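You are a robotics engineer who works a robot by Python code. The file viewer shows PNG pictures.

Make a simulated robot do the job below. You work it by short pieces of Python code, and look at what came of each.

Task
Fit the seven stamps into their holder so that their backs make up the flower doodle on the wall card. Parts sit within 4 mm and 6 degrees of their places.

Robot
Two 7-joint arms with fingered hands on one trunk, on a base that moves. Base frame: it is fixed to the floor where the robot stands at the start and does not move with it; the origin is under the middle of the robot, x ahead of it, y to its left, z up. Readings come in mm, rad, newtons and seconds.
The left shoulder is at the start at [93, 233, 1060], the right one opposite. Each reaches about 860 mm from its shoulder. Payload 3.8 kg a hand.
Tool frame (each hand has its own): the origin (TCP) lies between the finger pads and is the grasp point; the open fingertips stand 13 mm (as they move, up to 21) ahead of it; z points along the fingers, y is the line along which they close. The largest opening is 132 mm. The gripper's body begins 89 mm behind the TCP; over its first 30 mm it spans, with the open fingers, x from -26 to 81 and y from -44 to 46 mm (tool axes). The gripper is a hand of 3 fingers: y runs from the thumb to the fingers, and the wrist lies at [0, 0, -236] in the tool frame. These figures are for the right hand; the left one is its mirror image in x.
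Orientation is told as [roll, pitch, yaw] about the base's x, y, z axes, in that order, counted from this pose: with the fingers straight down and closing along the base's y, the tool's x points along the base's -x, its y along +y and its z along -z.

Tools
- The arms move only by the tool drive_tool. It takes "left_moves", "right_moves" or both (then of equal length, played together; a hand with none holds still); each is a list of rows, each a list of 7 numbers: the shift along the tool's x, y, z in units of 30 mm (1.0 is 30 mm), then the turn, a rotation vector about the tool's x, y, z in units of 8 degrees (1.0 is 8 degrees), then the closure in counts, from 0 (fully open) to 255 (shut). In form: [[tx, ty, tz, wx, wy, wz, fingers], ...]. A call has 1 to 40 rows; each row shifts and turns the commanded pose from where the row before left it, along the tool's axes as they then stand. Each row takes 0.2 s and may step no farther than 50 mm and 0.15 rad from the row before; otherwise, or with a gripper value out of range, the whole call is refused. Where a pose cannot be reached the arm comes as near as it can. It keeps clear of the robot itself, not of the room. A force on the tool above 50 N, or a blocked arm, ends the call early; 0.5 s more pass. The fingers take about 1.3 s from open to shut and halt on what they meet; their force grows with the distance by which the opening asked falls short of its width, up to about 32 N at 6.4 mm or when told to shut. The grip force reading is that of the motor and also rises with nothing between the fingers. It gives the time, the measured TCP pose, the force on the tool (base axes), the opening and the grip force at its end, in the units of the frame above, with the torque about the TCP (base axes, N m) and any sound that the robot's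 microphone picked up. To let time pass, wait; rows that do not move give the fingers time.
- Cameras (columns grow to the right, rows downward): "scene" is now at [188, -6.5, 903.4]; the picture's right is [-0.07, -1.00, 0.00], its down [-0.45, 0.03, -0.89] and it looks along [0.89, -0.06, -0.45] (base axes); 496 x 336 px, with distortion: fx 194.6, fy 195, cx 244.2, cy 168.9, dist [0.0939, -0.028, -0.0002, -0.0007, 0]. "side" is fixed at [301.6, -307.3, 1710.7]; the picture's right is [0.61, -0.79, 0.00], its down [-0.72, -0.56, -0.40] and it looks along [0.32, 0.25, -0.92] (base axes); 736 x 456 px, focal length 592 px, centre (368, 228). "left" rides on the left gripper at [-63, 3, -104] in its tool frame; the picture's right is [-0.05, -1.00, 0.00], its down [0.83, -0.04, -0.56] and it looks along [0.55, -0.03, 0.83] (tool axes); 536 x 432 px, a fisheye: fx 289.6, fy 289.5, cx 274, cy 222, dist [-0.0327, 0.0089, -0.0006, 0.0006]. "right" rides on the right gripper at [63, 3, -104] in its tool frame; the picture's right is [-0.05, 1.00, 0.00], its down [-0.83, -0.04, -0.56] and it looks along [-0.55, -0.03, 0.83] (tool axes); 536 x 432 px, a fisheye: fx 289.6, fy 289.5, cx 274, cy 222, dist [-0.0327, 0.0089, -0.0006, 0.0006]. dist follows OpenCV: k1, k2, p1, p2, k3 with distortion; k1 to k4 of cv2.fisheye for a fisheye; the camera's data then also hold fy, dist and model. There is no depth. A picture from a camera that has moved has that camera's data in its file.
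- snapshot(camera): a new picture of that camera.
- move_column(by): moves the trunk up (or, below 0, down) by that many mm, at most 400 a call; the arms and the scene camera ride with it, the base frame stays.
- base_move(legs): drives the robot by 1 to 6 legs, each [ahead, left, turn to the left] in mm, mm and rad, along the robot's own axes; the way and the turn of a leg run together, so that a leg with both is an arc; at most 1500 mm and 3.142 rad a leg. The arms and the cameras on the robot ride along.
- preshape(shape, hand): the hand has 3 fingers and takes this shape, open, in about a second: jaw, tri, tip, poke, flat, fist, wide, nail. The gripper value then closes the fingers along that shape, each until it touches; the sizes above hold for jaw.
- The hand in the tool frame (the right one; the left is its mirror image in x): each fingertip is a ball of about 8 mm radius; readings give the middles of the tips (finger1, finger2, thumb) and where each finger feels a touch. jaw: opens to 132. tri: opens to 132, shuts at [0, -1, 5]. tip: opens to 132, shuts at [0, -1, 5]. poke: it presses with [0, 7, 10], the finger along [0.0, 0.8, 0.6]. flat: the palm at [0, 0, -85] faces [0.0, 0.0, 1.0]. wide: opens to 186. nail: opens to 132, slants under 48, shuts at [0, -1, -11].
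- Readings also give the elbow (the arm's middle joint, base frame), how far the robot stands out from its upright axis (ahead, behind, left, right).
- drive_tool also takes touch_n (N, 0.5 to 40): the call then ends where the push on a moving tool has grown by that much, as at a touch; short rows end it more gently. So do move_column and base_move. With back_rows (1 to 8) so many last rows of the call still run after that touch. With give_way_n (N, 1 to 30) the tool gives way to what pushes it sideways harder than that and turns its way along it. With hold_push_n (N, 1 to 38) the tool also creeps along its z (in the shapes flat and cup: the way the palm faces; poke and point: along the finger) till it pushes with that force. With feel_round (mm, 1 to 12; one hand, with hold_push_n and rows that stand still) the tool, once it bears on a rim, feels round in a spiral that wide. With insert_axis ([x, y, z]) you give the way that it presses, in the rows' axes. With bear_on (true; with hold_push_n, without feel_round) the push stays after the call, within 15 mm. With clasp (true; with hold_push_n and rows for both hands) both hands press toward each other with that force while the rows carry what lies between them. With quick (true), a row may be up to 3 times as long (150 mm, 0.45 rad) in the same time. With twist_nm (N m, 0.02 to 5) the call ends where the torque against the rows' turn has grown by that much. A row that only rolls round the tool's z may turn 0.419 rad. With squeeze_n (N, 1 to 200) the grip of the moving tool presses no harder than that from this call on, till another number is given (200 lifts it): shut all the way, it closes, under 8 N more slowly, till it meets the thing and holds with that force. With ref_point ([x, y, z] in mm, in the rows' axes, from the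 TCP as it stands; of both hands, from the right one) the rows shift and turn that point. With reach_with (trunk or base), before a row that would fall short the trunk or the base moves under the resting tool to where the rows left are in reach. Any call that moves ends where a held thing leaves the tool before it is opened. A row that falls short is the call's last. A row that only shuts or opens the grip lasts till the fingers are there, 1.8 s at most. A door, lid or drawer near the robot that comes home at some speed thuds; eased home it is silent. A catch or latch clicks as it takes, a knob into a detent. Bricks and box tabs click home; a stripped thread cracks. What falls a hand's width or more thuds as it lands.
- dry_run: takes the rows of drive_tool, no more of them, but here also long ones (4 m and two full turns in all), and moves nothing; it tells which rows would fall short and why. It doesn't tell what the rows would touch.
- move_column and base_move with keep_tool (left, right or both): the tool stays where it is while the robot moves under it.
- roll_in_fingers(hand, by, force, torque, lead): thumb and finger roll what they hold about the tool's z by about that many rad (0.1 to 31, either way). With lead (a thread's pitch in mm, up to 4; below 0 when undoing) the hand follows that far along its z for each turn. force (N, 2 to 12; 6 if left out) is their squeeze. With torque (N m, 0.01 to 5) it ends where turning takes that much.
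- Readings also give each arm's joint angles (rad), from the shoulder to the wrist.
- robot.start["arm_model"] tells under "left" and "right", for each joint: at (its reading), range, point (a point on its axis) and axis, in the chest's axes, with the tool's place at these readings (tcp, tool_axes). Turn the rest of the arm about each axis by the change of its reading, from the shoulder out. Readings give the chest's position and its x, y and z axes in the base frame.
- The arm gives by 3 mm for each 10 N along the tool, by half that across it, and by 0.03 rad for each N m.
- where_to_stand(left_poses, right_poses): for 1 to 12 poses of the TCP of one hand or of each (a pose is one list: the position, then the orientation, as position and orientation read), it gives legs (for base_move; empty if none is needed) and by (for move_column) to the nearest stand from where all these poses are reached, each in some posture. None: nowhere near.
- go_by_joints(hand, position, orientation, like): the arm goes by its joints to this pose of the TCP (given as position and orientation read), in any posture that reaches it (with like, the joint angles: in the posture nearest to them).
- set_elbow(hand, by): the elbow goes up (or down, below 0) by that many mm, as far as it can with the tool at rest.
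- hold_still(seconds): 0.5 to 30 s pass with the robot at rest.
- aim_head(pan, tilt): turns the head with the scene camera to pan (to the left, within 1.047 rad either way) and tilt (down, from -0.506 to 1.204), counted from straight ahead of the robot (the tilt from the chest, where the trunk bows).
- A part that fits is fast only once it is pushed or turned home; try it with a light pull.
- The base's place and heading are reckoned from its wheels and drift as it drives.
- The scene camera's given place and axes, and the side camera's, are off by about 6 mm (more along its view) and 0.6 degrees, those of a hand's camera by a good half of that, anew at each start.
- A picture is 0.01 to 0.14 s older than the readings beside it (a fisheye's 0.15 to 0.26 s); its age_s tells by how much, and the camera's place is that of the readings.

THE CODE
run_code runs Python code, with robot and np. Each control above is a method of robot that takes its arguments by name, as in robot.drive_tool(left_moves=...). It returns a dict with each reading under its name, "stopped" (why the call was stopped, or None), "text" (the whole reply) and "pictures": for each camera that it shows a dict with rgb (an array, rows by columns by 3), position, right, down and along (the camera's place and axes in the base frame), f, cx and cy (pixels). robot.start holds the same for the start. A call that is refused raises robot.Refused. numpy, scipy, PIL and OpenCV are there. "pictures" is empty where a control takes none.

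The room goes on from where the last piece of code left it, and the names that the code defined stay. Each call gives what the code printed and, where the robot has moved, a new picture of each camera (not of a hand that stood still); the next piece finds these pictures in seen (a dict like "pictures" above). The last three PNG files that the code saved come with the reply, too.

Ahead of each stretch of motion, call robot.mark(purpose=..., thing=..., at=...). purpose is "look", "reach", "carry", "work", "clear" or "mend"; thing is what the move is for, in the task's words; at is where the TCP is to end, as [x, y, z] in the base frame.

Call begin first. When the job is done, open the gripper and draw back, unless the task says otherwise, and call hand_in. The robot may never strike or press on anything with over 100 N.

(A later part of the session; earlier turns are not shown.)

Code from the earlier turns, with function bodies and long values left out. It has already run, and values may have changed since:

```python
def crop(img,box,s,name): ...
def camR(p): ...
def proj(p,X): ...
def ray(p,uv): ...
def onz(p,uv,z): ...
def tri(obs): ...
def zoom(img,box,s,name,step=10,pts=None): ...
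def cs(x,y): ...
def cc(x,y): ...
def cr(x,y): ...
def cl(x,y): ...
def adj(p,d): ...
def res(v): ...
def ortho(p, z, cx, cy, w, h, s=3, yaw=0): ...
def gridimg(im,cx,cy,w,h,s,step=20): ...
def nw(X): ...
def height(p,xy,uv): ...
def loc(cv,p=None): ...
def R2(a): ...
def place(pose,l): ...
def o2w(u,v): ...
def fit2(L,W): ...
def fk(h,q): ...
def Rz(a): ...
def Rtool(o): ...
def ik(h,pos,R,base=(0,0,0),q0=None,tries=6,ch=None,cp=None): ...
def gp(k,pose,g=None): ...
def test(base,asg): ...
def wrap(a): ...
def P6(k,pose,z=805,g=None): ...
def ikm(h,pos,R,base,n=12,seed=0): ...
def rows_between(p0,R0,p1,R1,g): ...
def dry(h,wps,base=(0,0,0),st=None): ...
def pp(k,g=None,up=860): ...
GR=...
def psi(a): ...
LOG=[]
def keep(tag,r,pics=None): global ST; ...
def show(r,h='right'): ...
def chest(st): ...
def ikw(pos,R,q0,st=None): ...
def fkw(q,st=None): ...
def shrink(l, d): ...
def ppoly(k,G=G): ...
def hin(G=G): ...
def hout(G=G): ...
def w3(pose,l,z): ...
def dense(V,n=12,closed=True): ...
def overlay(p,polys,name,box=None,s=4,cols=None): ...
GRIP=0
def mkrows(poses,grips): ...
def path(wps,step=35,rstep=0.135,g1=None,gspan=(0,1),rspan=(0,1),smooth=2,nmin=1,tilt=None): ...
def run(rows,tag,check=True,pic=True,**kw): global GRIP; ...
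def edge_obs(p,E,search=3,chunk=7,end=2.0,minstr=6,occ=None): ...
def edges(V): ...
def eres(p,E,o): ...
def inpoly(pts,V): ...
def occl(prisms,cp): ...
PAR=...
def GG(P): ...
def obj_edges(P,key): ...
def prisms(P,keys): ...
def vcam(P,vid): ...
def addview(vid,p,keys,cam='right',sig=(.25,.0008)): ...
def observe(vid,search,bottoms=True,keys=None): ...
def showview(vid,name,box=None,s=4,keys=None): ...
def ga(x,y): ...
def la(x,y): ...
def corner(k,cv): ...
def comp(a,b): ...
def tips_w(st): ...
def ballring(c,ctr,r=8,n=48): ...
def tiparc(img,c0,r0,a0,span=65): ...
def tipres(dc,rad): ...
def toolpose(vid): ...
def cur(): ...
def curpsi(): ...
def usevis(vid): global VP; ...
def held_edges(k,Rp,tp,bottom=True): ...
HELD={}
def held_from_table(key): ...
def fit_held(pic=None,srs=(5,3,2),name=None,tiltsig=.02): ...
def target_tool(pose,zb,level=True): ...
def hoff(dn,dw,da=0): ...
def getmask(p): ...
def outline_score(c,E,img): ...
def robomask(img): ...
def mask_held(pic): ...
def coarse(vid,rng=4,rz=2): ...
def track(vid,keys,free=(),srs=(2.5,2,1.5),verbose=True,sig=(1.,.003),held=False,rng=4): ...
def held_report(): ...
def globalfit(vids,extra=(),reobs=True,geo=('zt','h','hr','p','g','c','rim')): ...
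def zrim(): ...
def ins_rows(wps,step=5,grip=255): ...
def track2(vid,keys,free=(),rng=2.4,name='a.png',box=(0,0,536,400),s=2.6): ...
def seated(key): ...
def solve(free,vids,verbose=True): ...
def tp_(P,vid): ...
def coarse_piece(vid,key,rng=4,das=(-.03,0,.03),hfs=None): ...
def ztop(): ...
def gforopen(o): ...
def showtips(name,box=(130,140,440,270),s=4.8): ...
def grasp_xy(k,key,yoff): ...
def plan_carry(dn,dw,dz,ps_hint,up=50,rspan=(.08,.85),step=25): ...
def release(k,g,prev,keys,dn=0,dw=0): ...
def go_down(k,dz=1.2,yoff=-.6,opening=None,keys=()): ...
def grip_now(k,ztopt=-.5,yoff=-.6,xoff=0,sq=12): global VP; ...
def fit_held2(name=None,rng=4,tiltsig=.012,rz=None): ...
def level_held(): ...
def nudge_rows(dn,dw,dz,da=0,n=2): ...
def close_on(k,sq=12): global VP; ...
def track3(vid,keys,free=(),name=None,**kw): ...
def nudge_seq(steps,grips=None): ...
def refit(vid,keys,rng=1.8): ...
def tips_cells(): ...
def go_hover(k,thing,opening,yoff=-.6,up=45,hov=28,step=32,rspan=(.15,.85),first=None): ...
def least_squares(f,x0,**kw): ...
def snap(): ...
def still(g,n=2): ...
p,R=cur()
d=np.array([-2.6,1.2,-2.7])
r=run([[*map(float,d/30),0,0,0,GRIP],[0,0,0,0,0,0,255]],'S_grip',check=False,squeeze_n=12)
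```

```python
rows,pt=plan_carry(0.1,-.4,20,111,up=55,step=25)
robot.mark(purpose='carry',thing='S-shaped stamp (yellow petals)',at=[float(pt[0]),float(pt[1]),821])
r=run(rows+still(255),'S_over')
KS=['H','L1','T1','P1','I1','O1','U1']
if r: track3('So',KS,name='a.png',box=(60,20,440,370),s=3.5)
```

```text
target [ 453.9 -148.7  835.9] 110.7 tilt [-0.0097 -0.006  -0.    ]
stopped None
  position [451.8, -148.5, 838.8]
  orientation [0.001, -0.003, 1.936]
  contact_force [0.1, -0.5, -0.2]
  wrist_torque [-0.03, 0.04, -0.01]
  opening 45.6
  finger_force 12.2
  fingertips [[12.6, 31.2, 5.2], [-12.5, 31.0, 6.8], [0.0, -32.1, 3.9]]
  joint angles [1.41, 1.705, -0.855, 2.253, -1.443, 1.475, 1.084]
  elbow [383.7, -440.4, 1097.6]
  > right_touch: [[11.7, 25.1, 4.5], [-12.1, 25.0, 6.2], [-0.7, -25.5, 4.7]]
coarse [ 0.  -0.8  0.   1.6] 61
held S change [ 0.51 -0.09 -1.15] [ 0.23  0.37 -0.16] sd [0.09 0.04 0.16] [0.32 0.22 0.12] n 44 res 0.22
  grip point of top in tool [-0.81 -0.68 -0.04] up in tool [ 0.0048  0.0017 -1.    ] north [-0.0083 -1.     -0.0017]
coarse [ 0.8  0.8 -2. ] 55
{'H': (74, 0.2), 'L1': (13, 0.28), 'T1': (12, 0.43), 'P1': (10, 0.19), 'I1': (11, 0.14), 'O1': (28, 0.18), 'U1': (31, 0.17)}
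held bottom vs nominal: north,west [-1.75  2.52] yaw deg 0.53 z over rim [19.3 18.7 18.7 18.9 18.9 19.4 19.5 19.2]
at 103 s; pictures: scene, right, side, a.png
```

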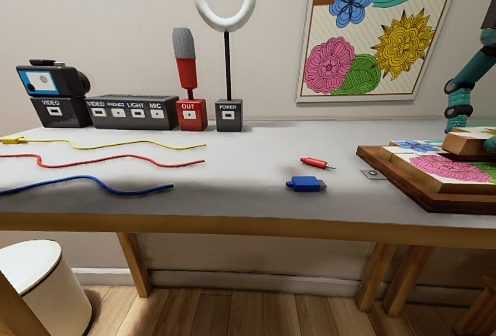

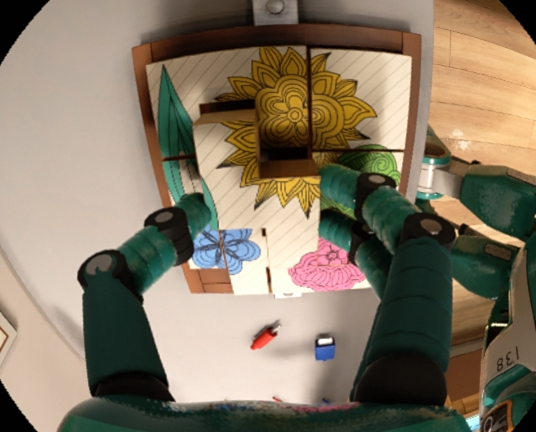

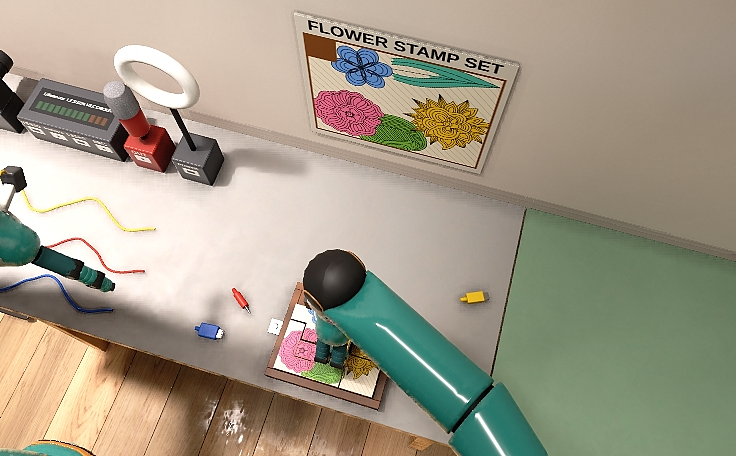

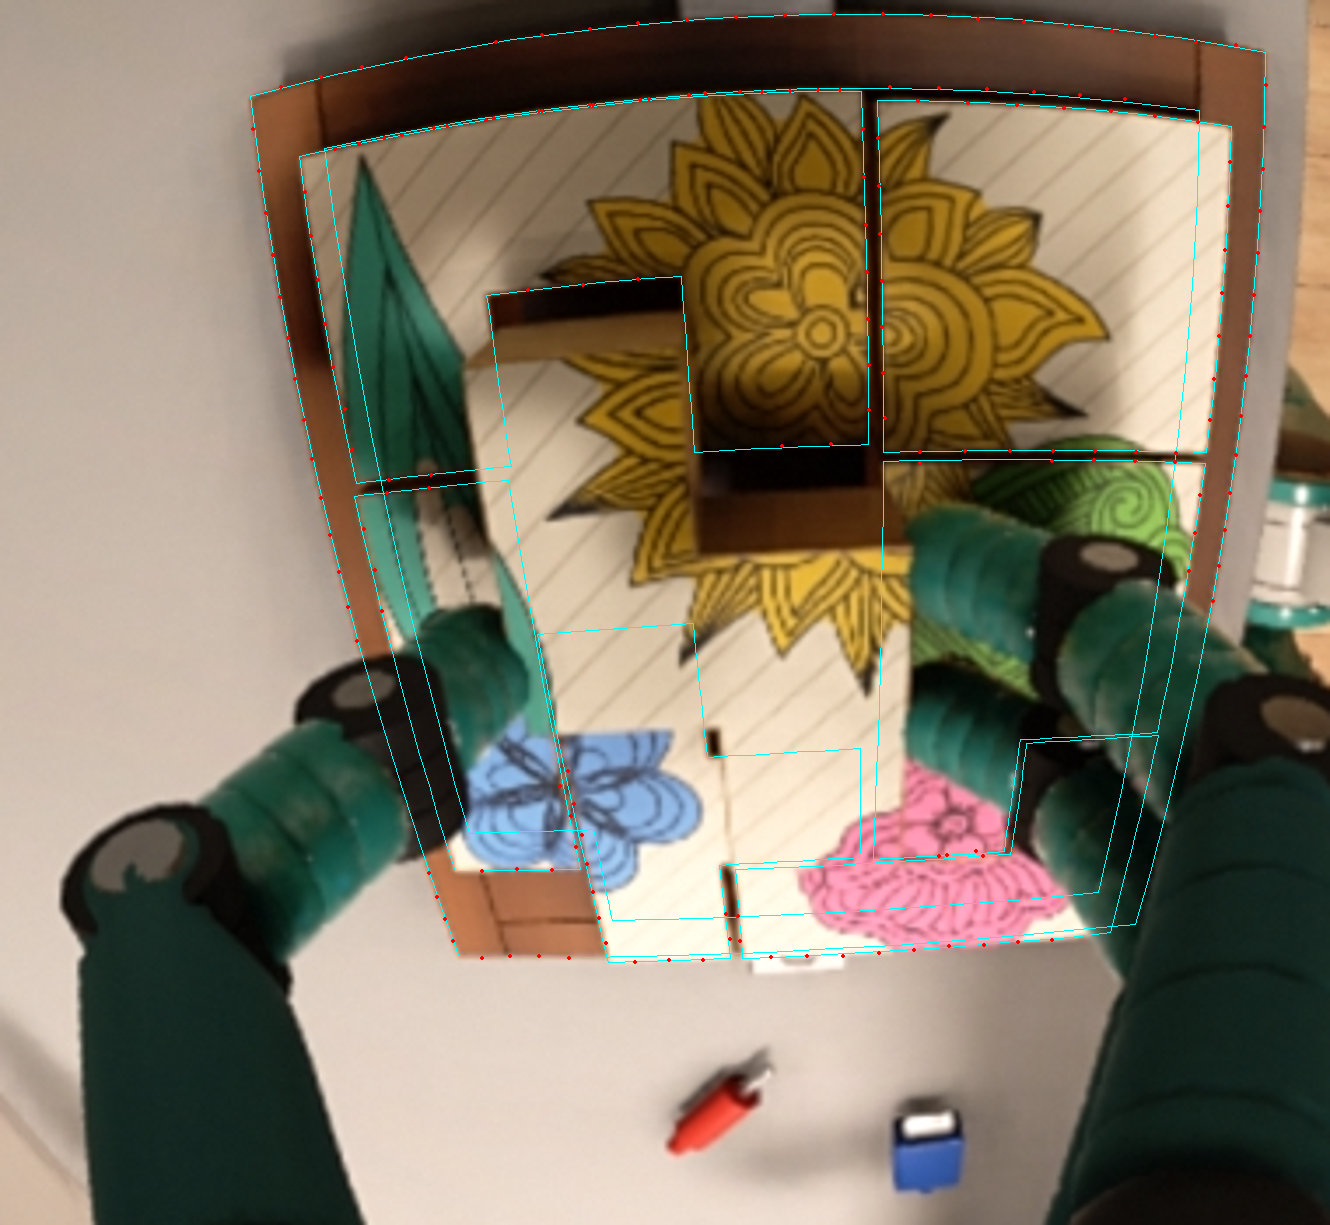

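```python
solve(['v_So','U1','O1'],['So'],verbose=False);usevis('So');seated('U1');seated('O1');held_report()
r=run(nudge_seq([(1.0,-1.5,-1.5,-.3),(.9,-1.4,-1.5,-.3),(0,0,-1.3)])+still(255),'S_al',check=False)
track3('Sa',KS,free=['U1','O1'],name='a.png',box=(130,50,380,300),s=5.4)
```

```text
U1 north,west [ 0.22 -0.93] yaw 0.14 range n 0.2 0.3 w -1.0 -0.8
O1 north,west [-0.64  0.65] yaw 0.04 range n -0.7 -0.6 w 0.6 0.7
held bottom vs nominal: north,west [-1.71  2.49] yaw deg 0.49 z over rim [19.2 18.7 18.6 18.9 18.9 19.4 19.5 19.2]
stopped None
  position [455.3, -149.6, 832.9]
  orientation [0.0, -0.002, 1.926]
  contact_force [-0.3, -0.1, -0.3]
  wrist_torque [-0.01, 0.0, -0.01]
  opening 45.6
  finger_force 11.6
  fingertips [[12.6, 31.2, 5.2], [-12.5, 31.0, 6.8], [0.0, -32.1, 3.9]]
  joint angles [1.398, 1.703, -0.862, 2.241, -1.456, 1.463, 1.079]
  elbow [387.0, -442.4, 1098.7]
  > right_touch: [[11.4, 25.4, 4.8], [-12.2, 24.8, 6.7], [0.0, -26.1, 4.2]]
coarse [0.02 0.   0.   0.  ] 61
held S change [ 0.04 -0.04 -0.13] [-0.02 -0.13 -1.51] sd [0.09 0.05 0.17] [0.37 0.25 0.12] n 43 res 0.27
  grip point of top in tool [-0.77 -0.6  -0.18] up in tool [ 0.007   0.0013 -1.    ] north [-0.0097 -1.     -0.0014]
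coarse [-0.   0.8 -1. ] 56
U1 north,west [ 0.25 -1.1 ] yaw 0.1 range n 0.2 0.3 w -1.2 -1.0
O1 north,west [-0.66  0.63] yaw 0.09 range n -0.7 -0.6 w 0.6 0.7
{'H': (76, 0.32), 'L1': (19, 0.17), 'T1': (17, 0.36), 'P1': (10, 0.18), 'I1': (7, 0.23), 'O1': (23, 0.1), 'U1': (21, 0.12)}
held bottom vs nominal: north,west [ 1.18 -0.84] yaw deg 0.04 z over rim [14.1 13.4 13.3 13.7 13.7 14.4 14.4 14.1]
at 104 s; pictures: scene, right, side, a.png
```

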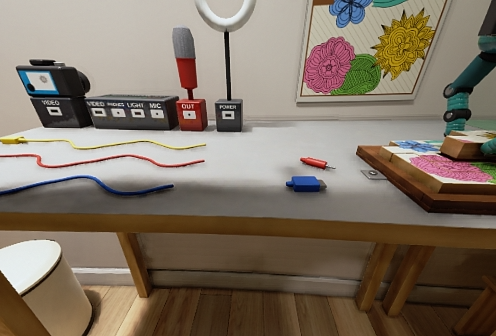

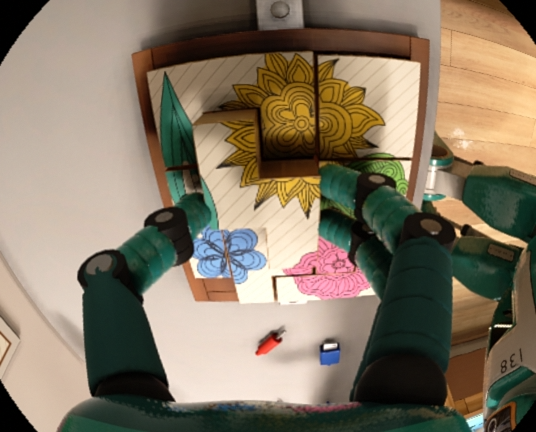

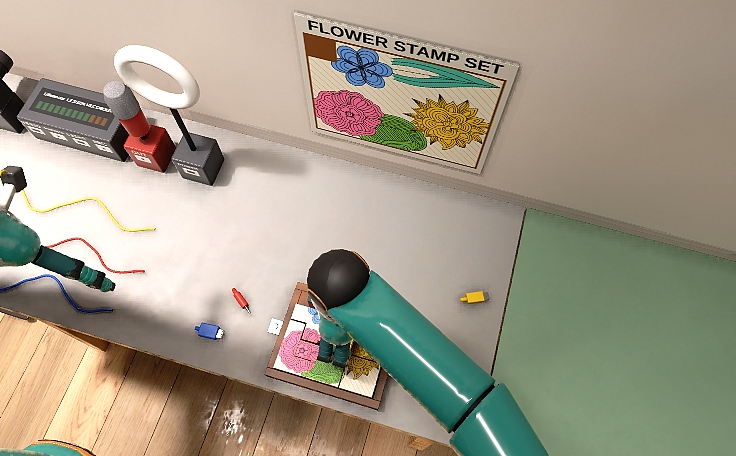

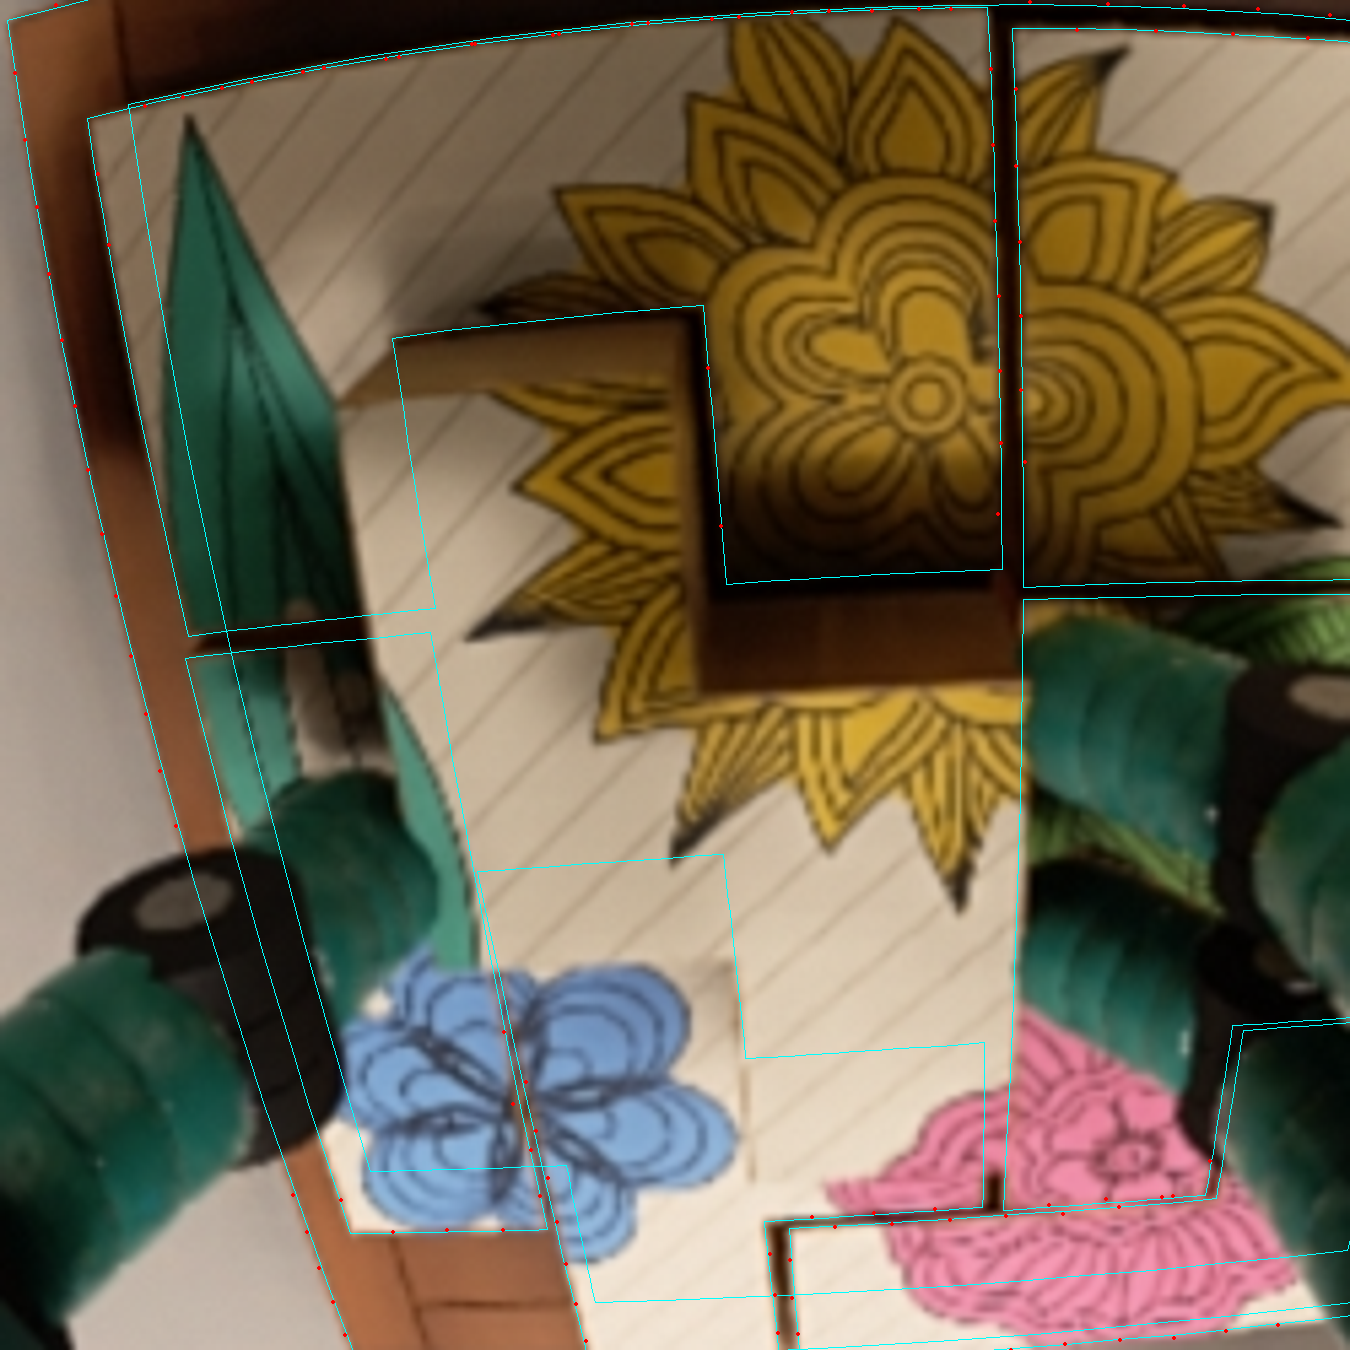

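```python
r=run(nudge_seq([(-.9,.3,0)])+still(255),'S_al2',check=False)
track3('Sa2',KS,free=['U1','O1'],name='a.png',box=(150,70,340,220),s=7)
```

```text
stopped None
  position [454.9, -149.7, 833.0]
  orientation [0.0, -0.002, 1.926]
  contact_force [0.2, -0.2, -0.1]
  wrist_torque [0.02, 0.02, 0.0]
  opening 45.6
  finger_force 11.4
  fingertips [[12.6, 31.2, 5.2], [-12.5, 31.0, 6.8], [0.0, -32.1, 3.9]]
  joint angles [1.398, 1.707, -0.86, 2.244, -1.454, 1.463, 1.08]
  elbow [387.0, -442.4, 1098.7]
  > right_touch: [[12.2, 24.8, 4.5], [-11.7, 25.3, 5.9], [-0.5, -26.2, 3.6]]
coarse [0.02 0.   0.   0.  ] 64
held S change [ 0.18 -0.29 -0.4 ] [ 0.5  -0.13 -0.63] sd [0.11 0.05 0.18] [0.34 0.23 0.11] n 43 res 0.27
  grip point of top in tool [-0.59 -0.85 -0.59] up in tool [ 0.0092  0.0101 -0.9999] north [ 0.0044 -0.9999 -0.0101]
coarse [-0. -0. -1.] 54
U1 north,west [ 0.18 -1.08] yaw 0.21 range n 0.1 0.3 w -1.2 -0.9
O1 north,west [-0.71  0.63] yaw 0.08 range n -0.7 -0.7 w 0.6 0.7
{'H': (76, 0.34), 'L1': (20, 0.23), 'T1': (17, 0.4), 'P1': (10, 0.18), 'I1': (12, 0.24), 'O1': (24, 0.08), 'U1': (27, 0.12)}
held bottom vs nominal: north,west [ 0.47 -0.83] yaw deg -0.7 z over rim [15.6 14.8 14.6 15.  14.7 15.5 15.7 15.3]
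at 105 s; pictures: scene, side, a.png
```

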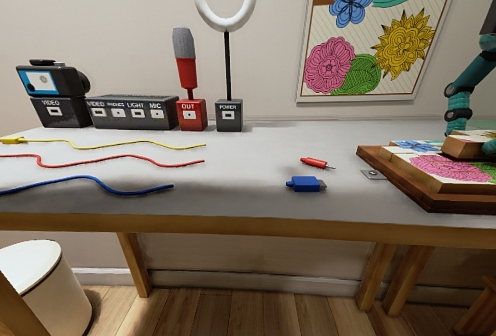

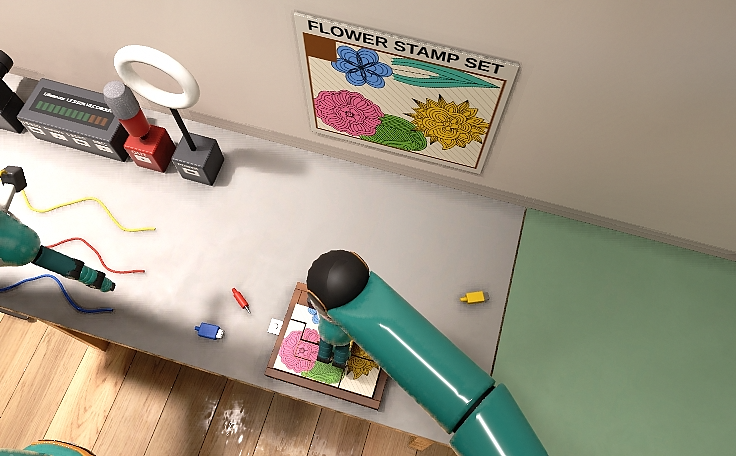

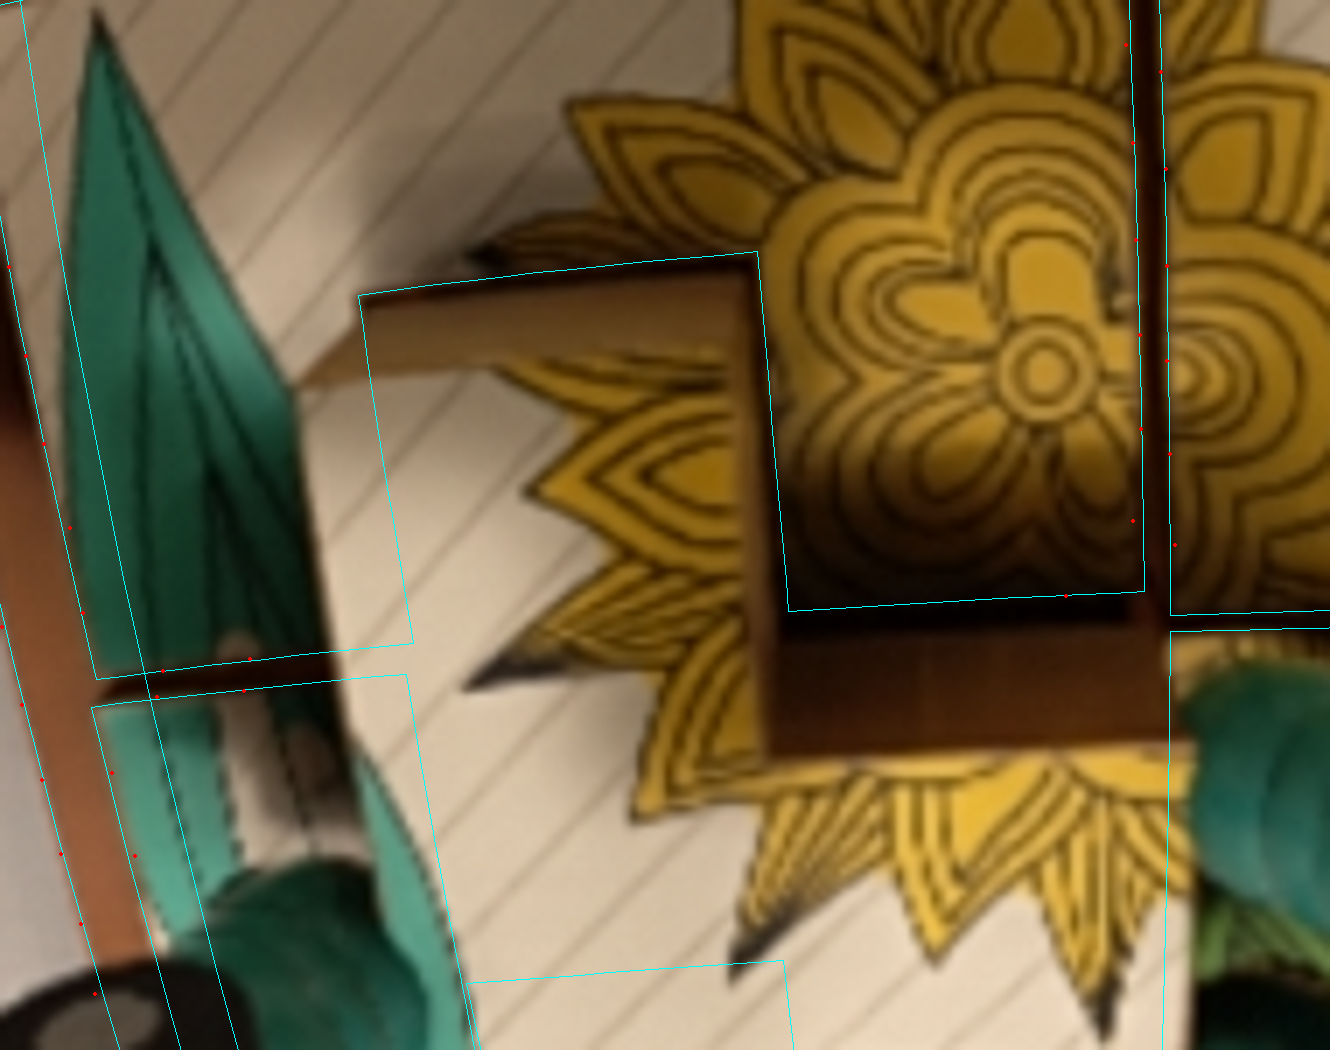

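```python
def set_held(g,north,up):
    n=np.array(north,float);u=np.array(up,float);u/=np.linalg.norm(u);n-=u*(n@u);n/=np.linalg.norm(n)
    HELD['R']=np.c_[n,np.cross(u,n),u];HELD['t']=np.array(g)-HELD['R']@np.r_[loc(GR[HELD['k']][0])[0],0]
set_held([-.65,-.62,-.35],[-.0075,-1,0],[.008,0,-1]);held_report()
r=run(nudge_seq([(-.3,.15,-1),(0,0,-1),(0,0,-1),(0,0,-1.5),(0,0,-1.5),(0,0,-1.5)])+still(255),'S_in',touch_n=2,check=False)
track('Si',KS,held=True,rng=3.2,verbose=False);held_report();tips_cells();showview('Si','a.png',(130,50,380,300),5.4)
```

```text
held bottom vs nominal: north,west [ 0.08 -0.78] yaw deg -0.02 z over rim [15.1 14.4 14.4 14.7 14.7 15.5 15.5 15.1]
stopped None
  position [454.3, -148.9, 824.8]
  orientation [0.0, -0.002, 1.926]
  contact_force [-0.2, -0.3, 1.0]
  wrist_torque [-0.05, 0.01, 0.03]
  opening 45.6
  finger_force 12.1
  fingertips [[12.6, 31.2, 5.2], [-12.5, 31.0, 6.8], [0.0, -32.1, 3.9]]
  joint angles [1.456, 1.714, -0.939, 2.25, -1.461, 1.435, 1.084]
  elbow [388.9, -439.4, 1098.2]
  > right_touch: [[12.2, 24.5, 4.8], [-11.8, 25.2, 6.4], [0.6, -25.9, 3.8]]
coarse [-0.   0.8 -1. ] 58
held bottom vs nominal: north,west [0.13 0.12] yaw deg -0.06 z over rim [6.8 6.  6.  6.4 6.4 7.1 7.1 6.8]
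tips col,row,z over tops [[3.84, 3.22, 8.95], [2.88, 3.21, 7.52], [3.38, 0.78, 10.38]]
at 106 s; pictures: scene, right, side, a.png
```

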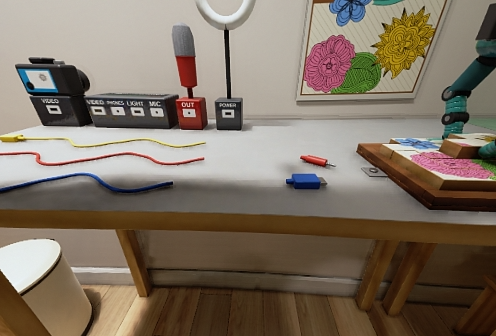

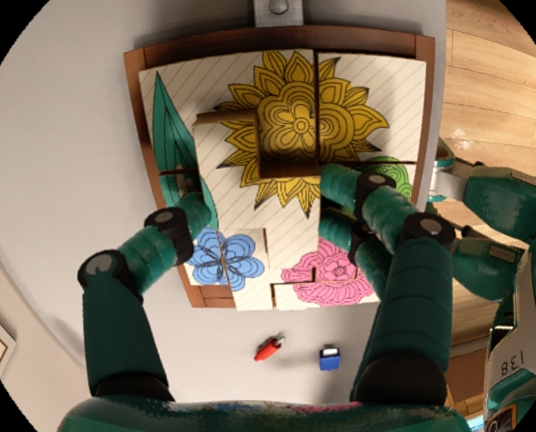

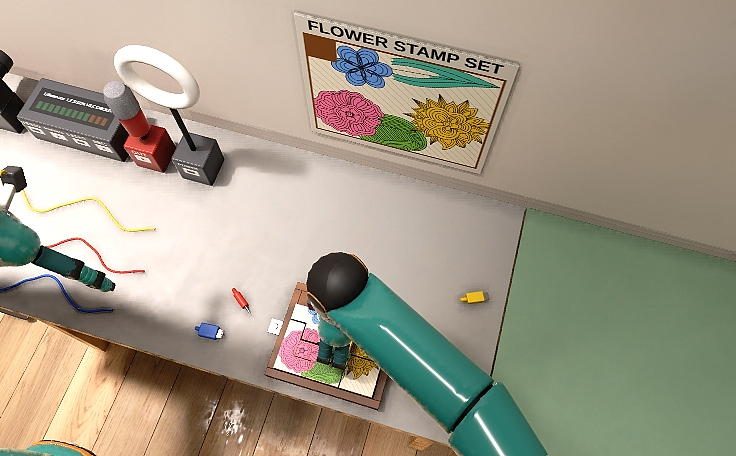

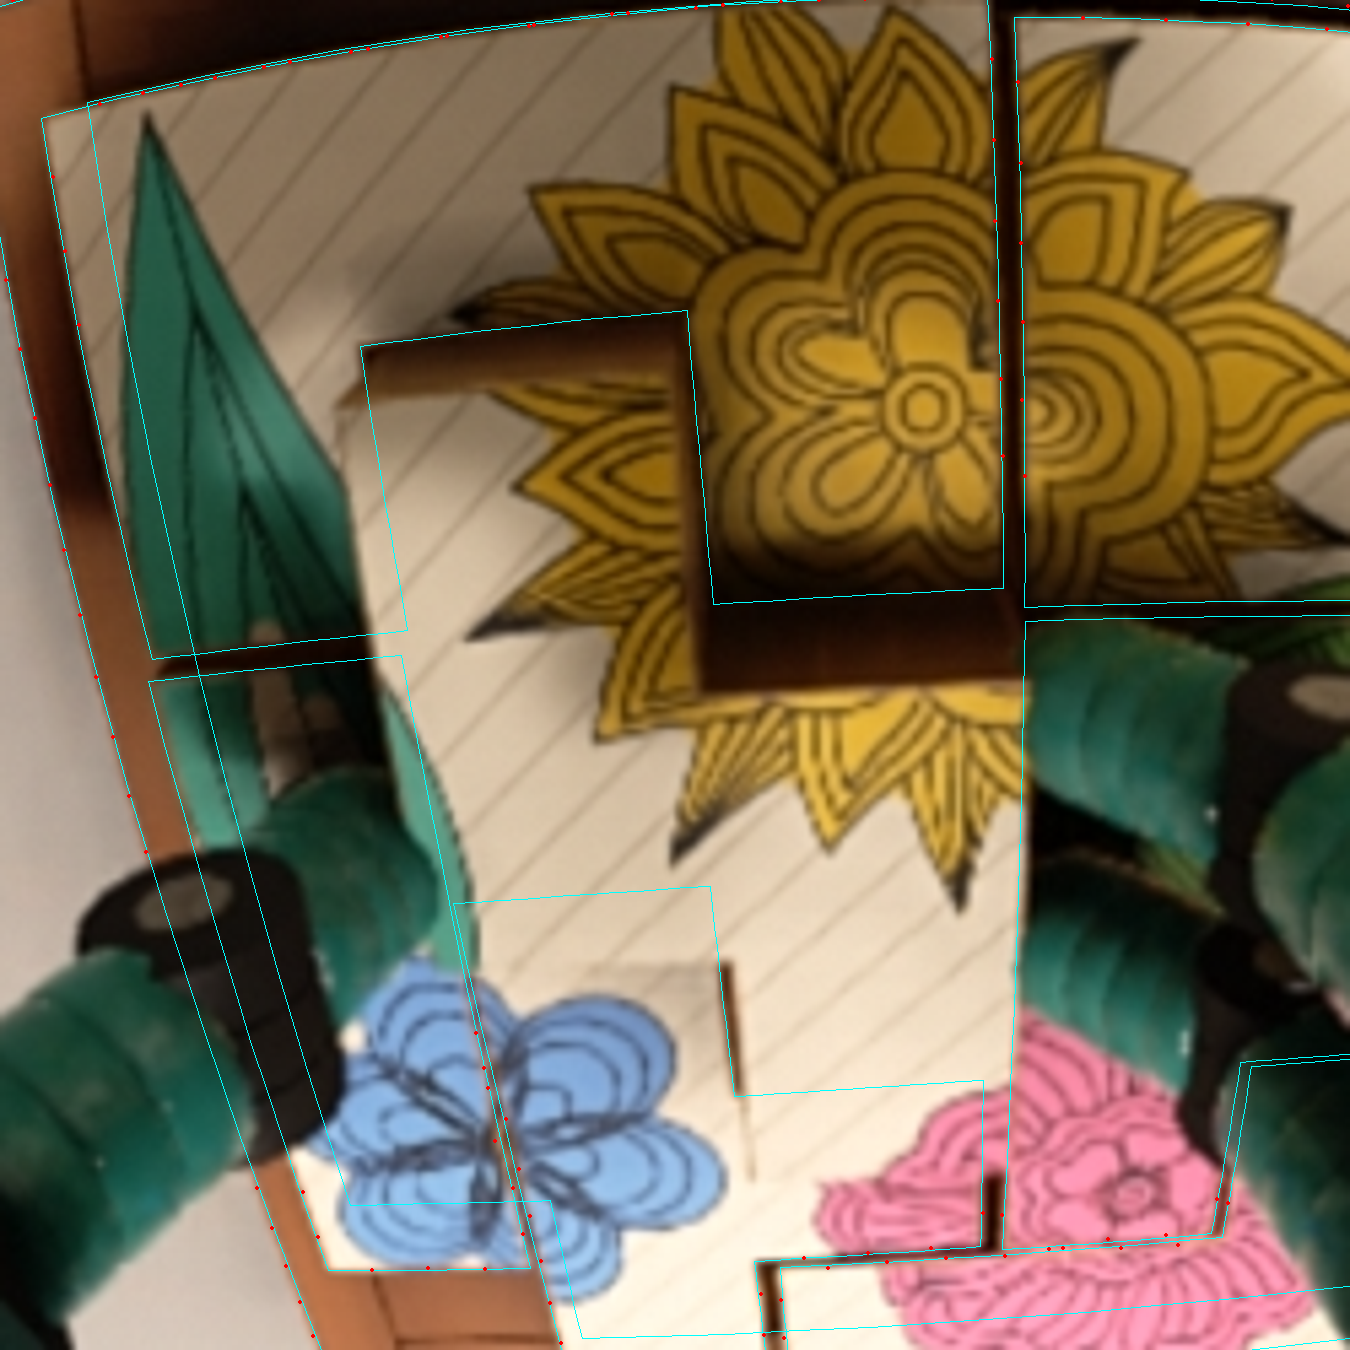

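```python
robot.mark(purpose='clear',thing='S-shaped stamp (yellow petals)',at=[454,-149,825])
r=run([[0,0,0,0,0,0,146]]+still(146,1),'S_rel',check=False)
zoom(LOG[-1][2]['right']['rgb'],(110,20,450,320),4,'a.png',20)
zoom(robot.snapshot(camera='scene')['pictures']['scene']['rgb'],(350,100,496,220),8,'b.png',20)
```

```text
stopped None
  position [454.4, -149.0, 825.1]
  orientation [0.0, -0.002, 1.926]
  contact_force [-1.0, -0.6, 0.2]
  wrist_torque [0.0, 0.0, -0.03]
  opening 55.0
  finger_force 0.1
  fingertips [[11.6, 35.5, 5.1], [-12.8, 36.0, 5.8], [0.1, -37.3, 3.8]]
  joint angles [1.457, 1.716, -0.939, 2.25, -1.461, 1.436, 1.084]
  elbow [385.7, -438.9, 1099.0]
at 108 s; pictures: scene, right, side, a.png, b.png
```

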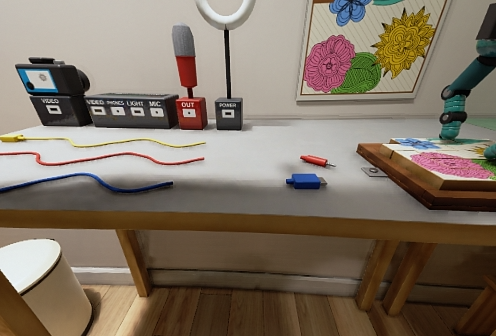

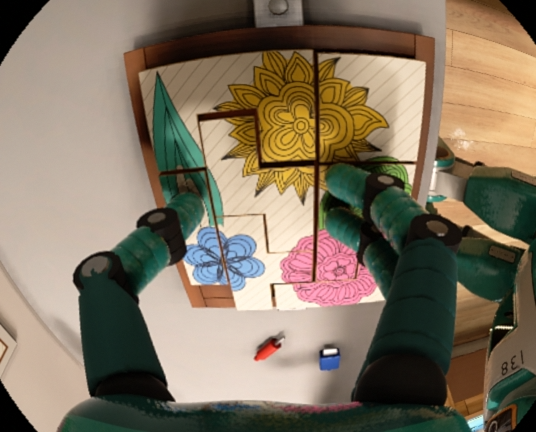

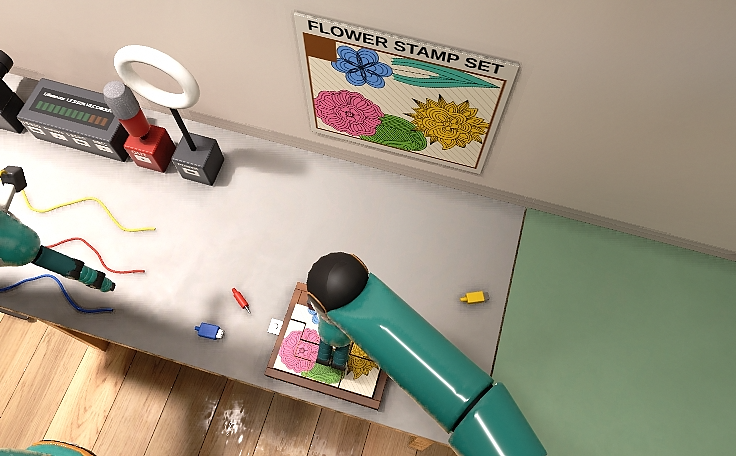

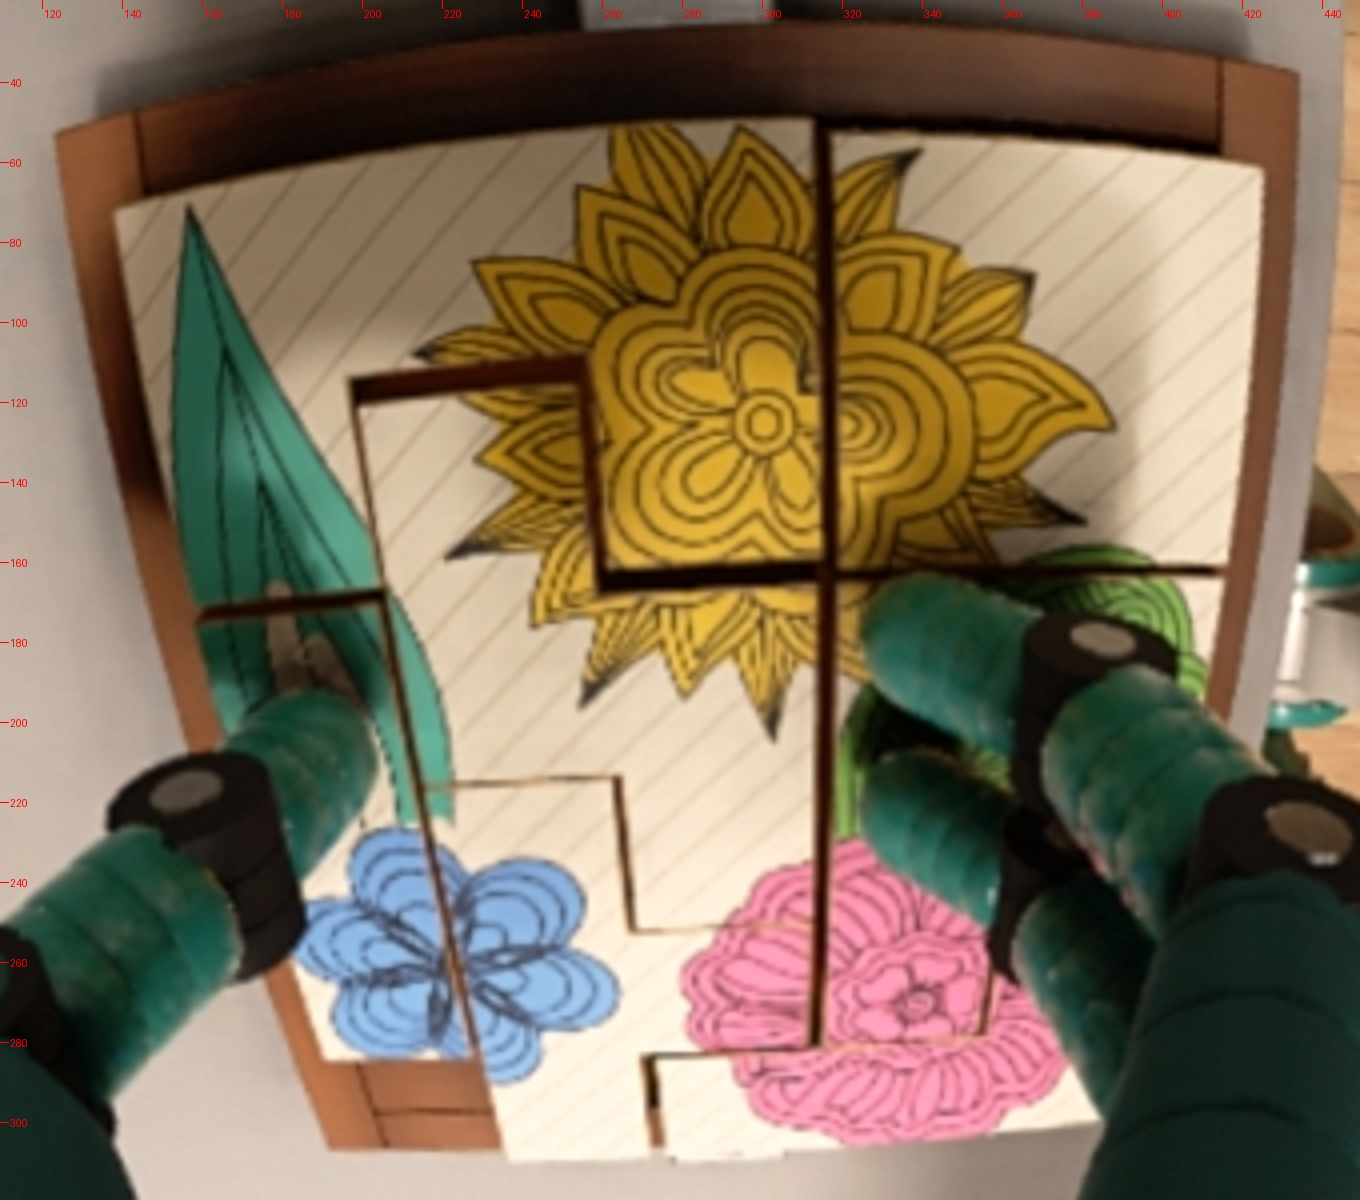

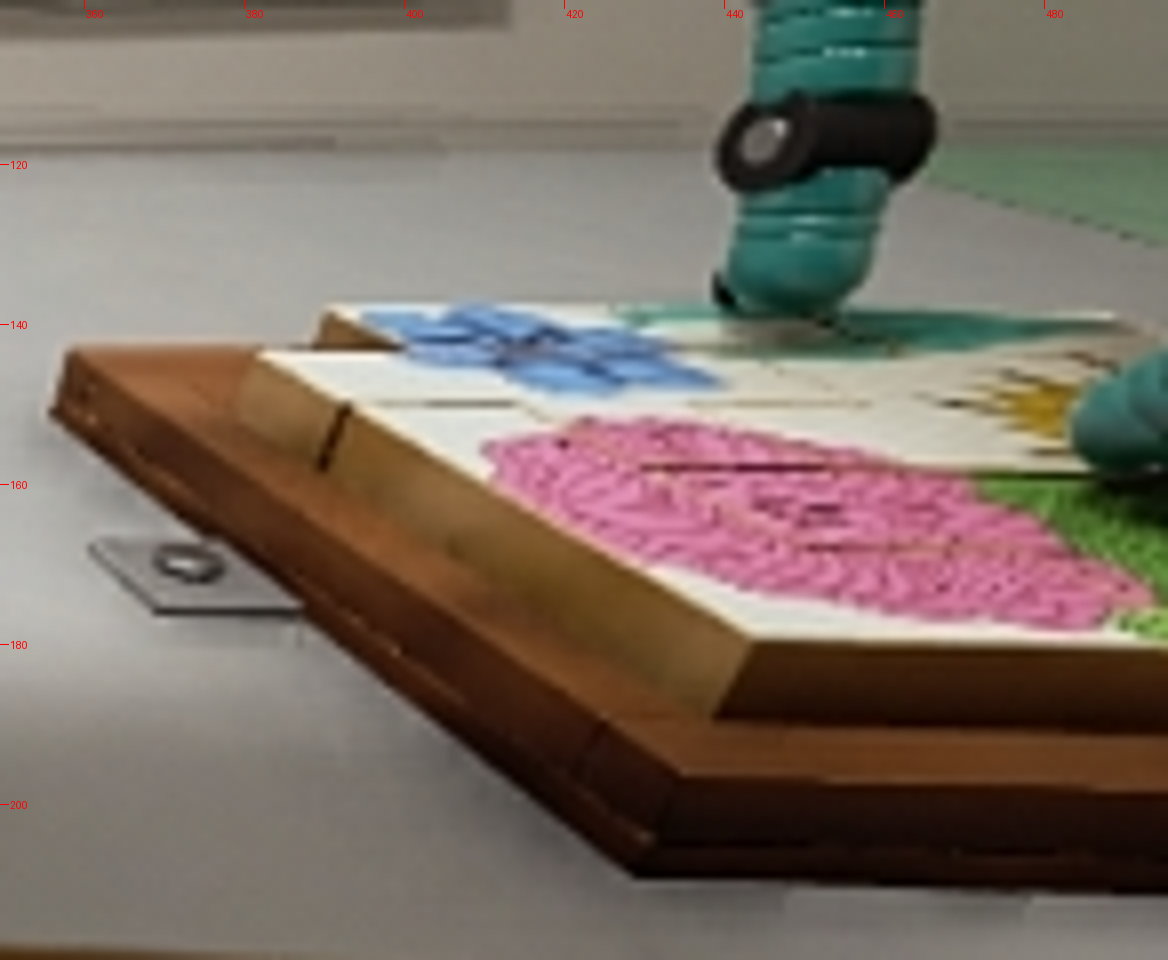

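```python
import inspect
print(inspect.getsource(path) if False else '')
p,R=cur()
print(p, curpsi())
rows=path(([p+np.array([0,0,50.]), np.array([470,-220,940.])], curpsi()), g1=0, gspan=(.3,1))+still(0)
print(np.round(np.array(rows),2))
d=robot.dry_run(right_moves=rows)
print(d['text'])
```

```text
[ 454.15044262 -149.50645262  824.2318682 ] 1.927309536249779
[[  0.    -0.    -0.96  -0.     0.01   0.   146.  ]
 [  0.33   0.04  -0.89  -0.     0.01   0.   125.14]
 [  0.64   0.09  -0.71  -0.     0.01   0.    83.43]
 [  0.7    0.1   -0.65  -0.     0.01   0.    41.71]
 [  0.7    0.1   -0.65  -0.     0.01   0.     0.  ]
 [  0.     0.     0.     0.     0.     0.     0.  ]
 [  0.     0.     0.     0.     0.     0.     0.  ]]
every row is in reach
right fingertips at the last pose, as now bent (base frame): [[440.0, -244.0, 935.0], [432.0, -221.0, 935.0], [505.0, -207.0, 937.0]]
at 108 s; pictures: scene, side
```

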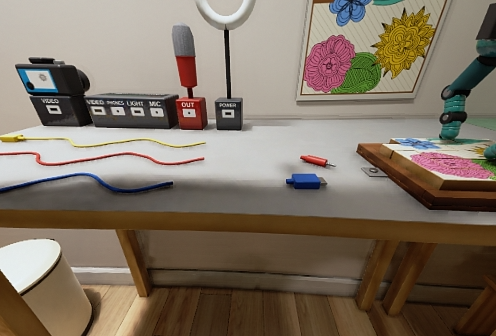

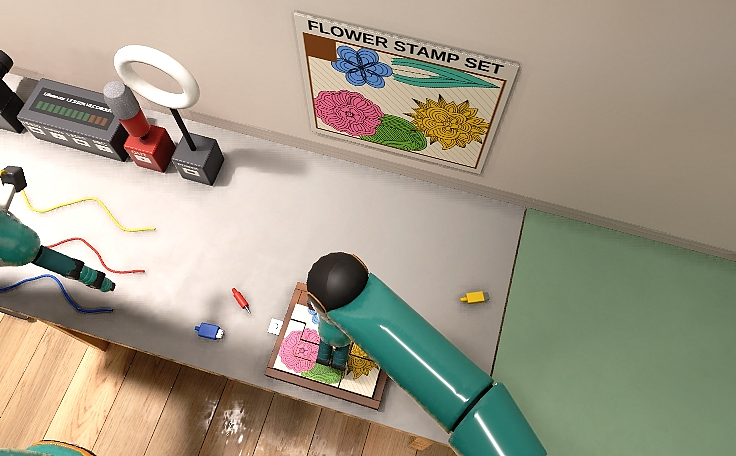

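```python
p,R=cur()
goal=np.array([478,-255,950.])
robot.mark(purpose='clear',thing='stamps in the holder',at=goal.tolist())
rows=path(([p+np.array([0,0,55.]), goal], curpsi()), g1=0, gspan=(.25,1))+still(0)
print(np.round(np.array(rows),2))
r=run(rows,'final')
print(cur()[0])
```

```text
[[ -0.    -0.    -1.    -0.     0.     0.   146.  ]
 [  0.35   0.05  -0.91  -0.     0.     0.   129.78]
 [  0.74   0.1   -0.65  -0.     0.     0.    97.33]
 [  0.82   0.11  -0.55  -0.     0.     0.    64.89]
 [  0.82   0.11  -0.55  -0.     0.     0.    32.44]
 [  0.83   0.11  -0.55  -0.     0.     0.     0.  ]
 [  0.     0.     0.     0.     0.     0.     0.  ]
 [  0.     0.     0.     0.     0.     0.     0.  ]]
stopped None
  position [477.5, -255.3, 950.2]
  orientation [0.0, -0.004, 1.926]
  contact_force [-0.3, 0.1, 0.1]
  wrist_torque [-0.04, 0.03, 0.0]
  opening 131.5
  finger_force 0.1
  fingertips [[11.8, 73.7, 5.6], [-12.2, 73.3, 4.4], [-0.4, -74.6, 3.6]]
  joint angles [1.525, 2.117, -0.838, 2.091, -1.119, 1.566, 0.63]
  elbow [291.4, -488.1, 1174.3]
[ 477.38601959 -254.07041632  949.51904118]
at 109 s; pictures: scene, right, side
```

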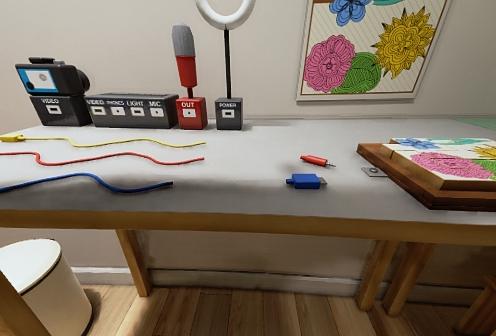

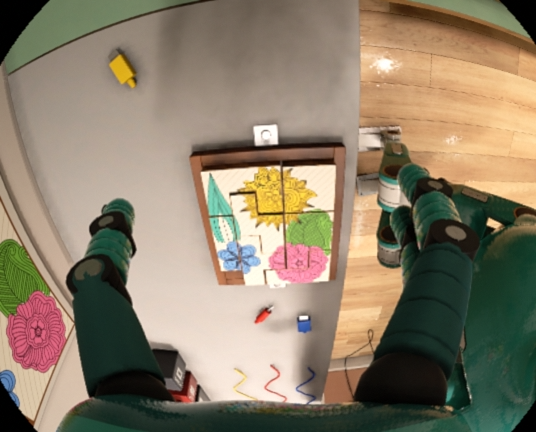

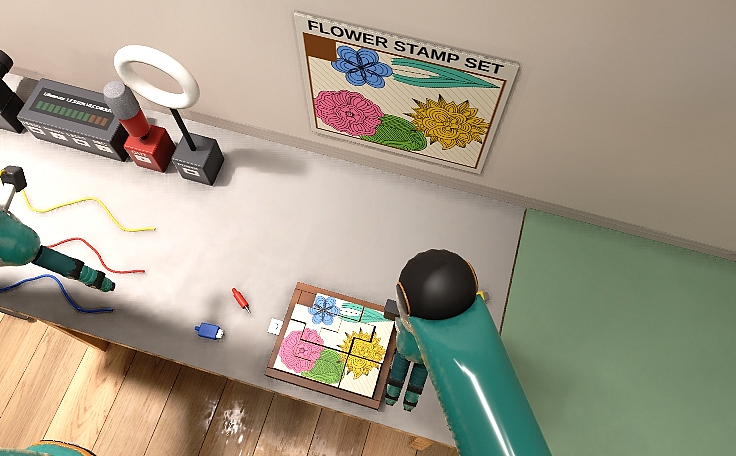

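```python
from PIL import Image
s=robot.snapshot(camera='side')['pictures']['side']
im=Image.fromarray(s['rgb'])
a=im.crop((255,270,415,420)).resize((800,750),Image.LANCZOS)
b=im.crop((285,0,530,185)).resize((993,750),Image.LANCZOS)
W=Image.new('RGB',(1793,750)); W.paste(a,(0,0)); W.paste(b,(800,0)); W.save('fin_side.png')
h=robot.snapshot(camera='right')['pictures']['right']
Image.fromarray(h['rgb']).crop((175,120,365,305)).resize((950,925),Image.LANCZOS).rotate(-90,expand=True).save('fin_hand.png')
print(list(PAR.keys()))
```

```text
['dc', 'ds', 'p', 'g', 'c', 'rim', 'zt', 'h', 'hr', 'hf', 'H', 'I0', 'T0', 'S0', 'U0', 'L0', 'O0', 'P0', 'v_go', 'v_Lh', 'L0b', 'v_Ld', 'v_Ld2', 'v_Lg', 'v_Lo', 'v_Li', 'v_Li2', 'L1', 'v_Lr', 'v_Th', 'v_Td', 'v_To', 'v_Ti', 'v_Ti2', 'T1', 'v_Tr', 'v_Ph', 'v_Pd', 'v_Pg', 'v_Po', 'v_Pi', 'v_Pi2', 'v_Pi3', 'v_Pi4', 'P1', 'v_Pr', 'v_Ih', 'v_Id', 'v_Io', 'v_Ii', 'v_Ii2', 'I1', 'v_Ir', 'v_Tp', 'v_Oh', 'v_Od', 'v_Oo', 'v_Oi', 'v_Oi2', 'O1', 'v_Or', 'v_Uh', 'v_Ud', 'v_Ug', 'v_Uo', 'v_Ui', 'v_Ui2', 'U1', 'v_Ur', 'v_Sh', 'v_Sd', 'v_So', 'v_Sa', 'v_Sa2', 'v_Si']
at 109 s; pictures: fin_side.png, fin_hand.png
```

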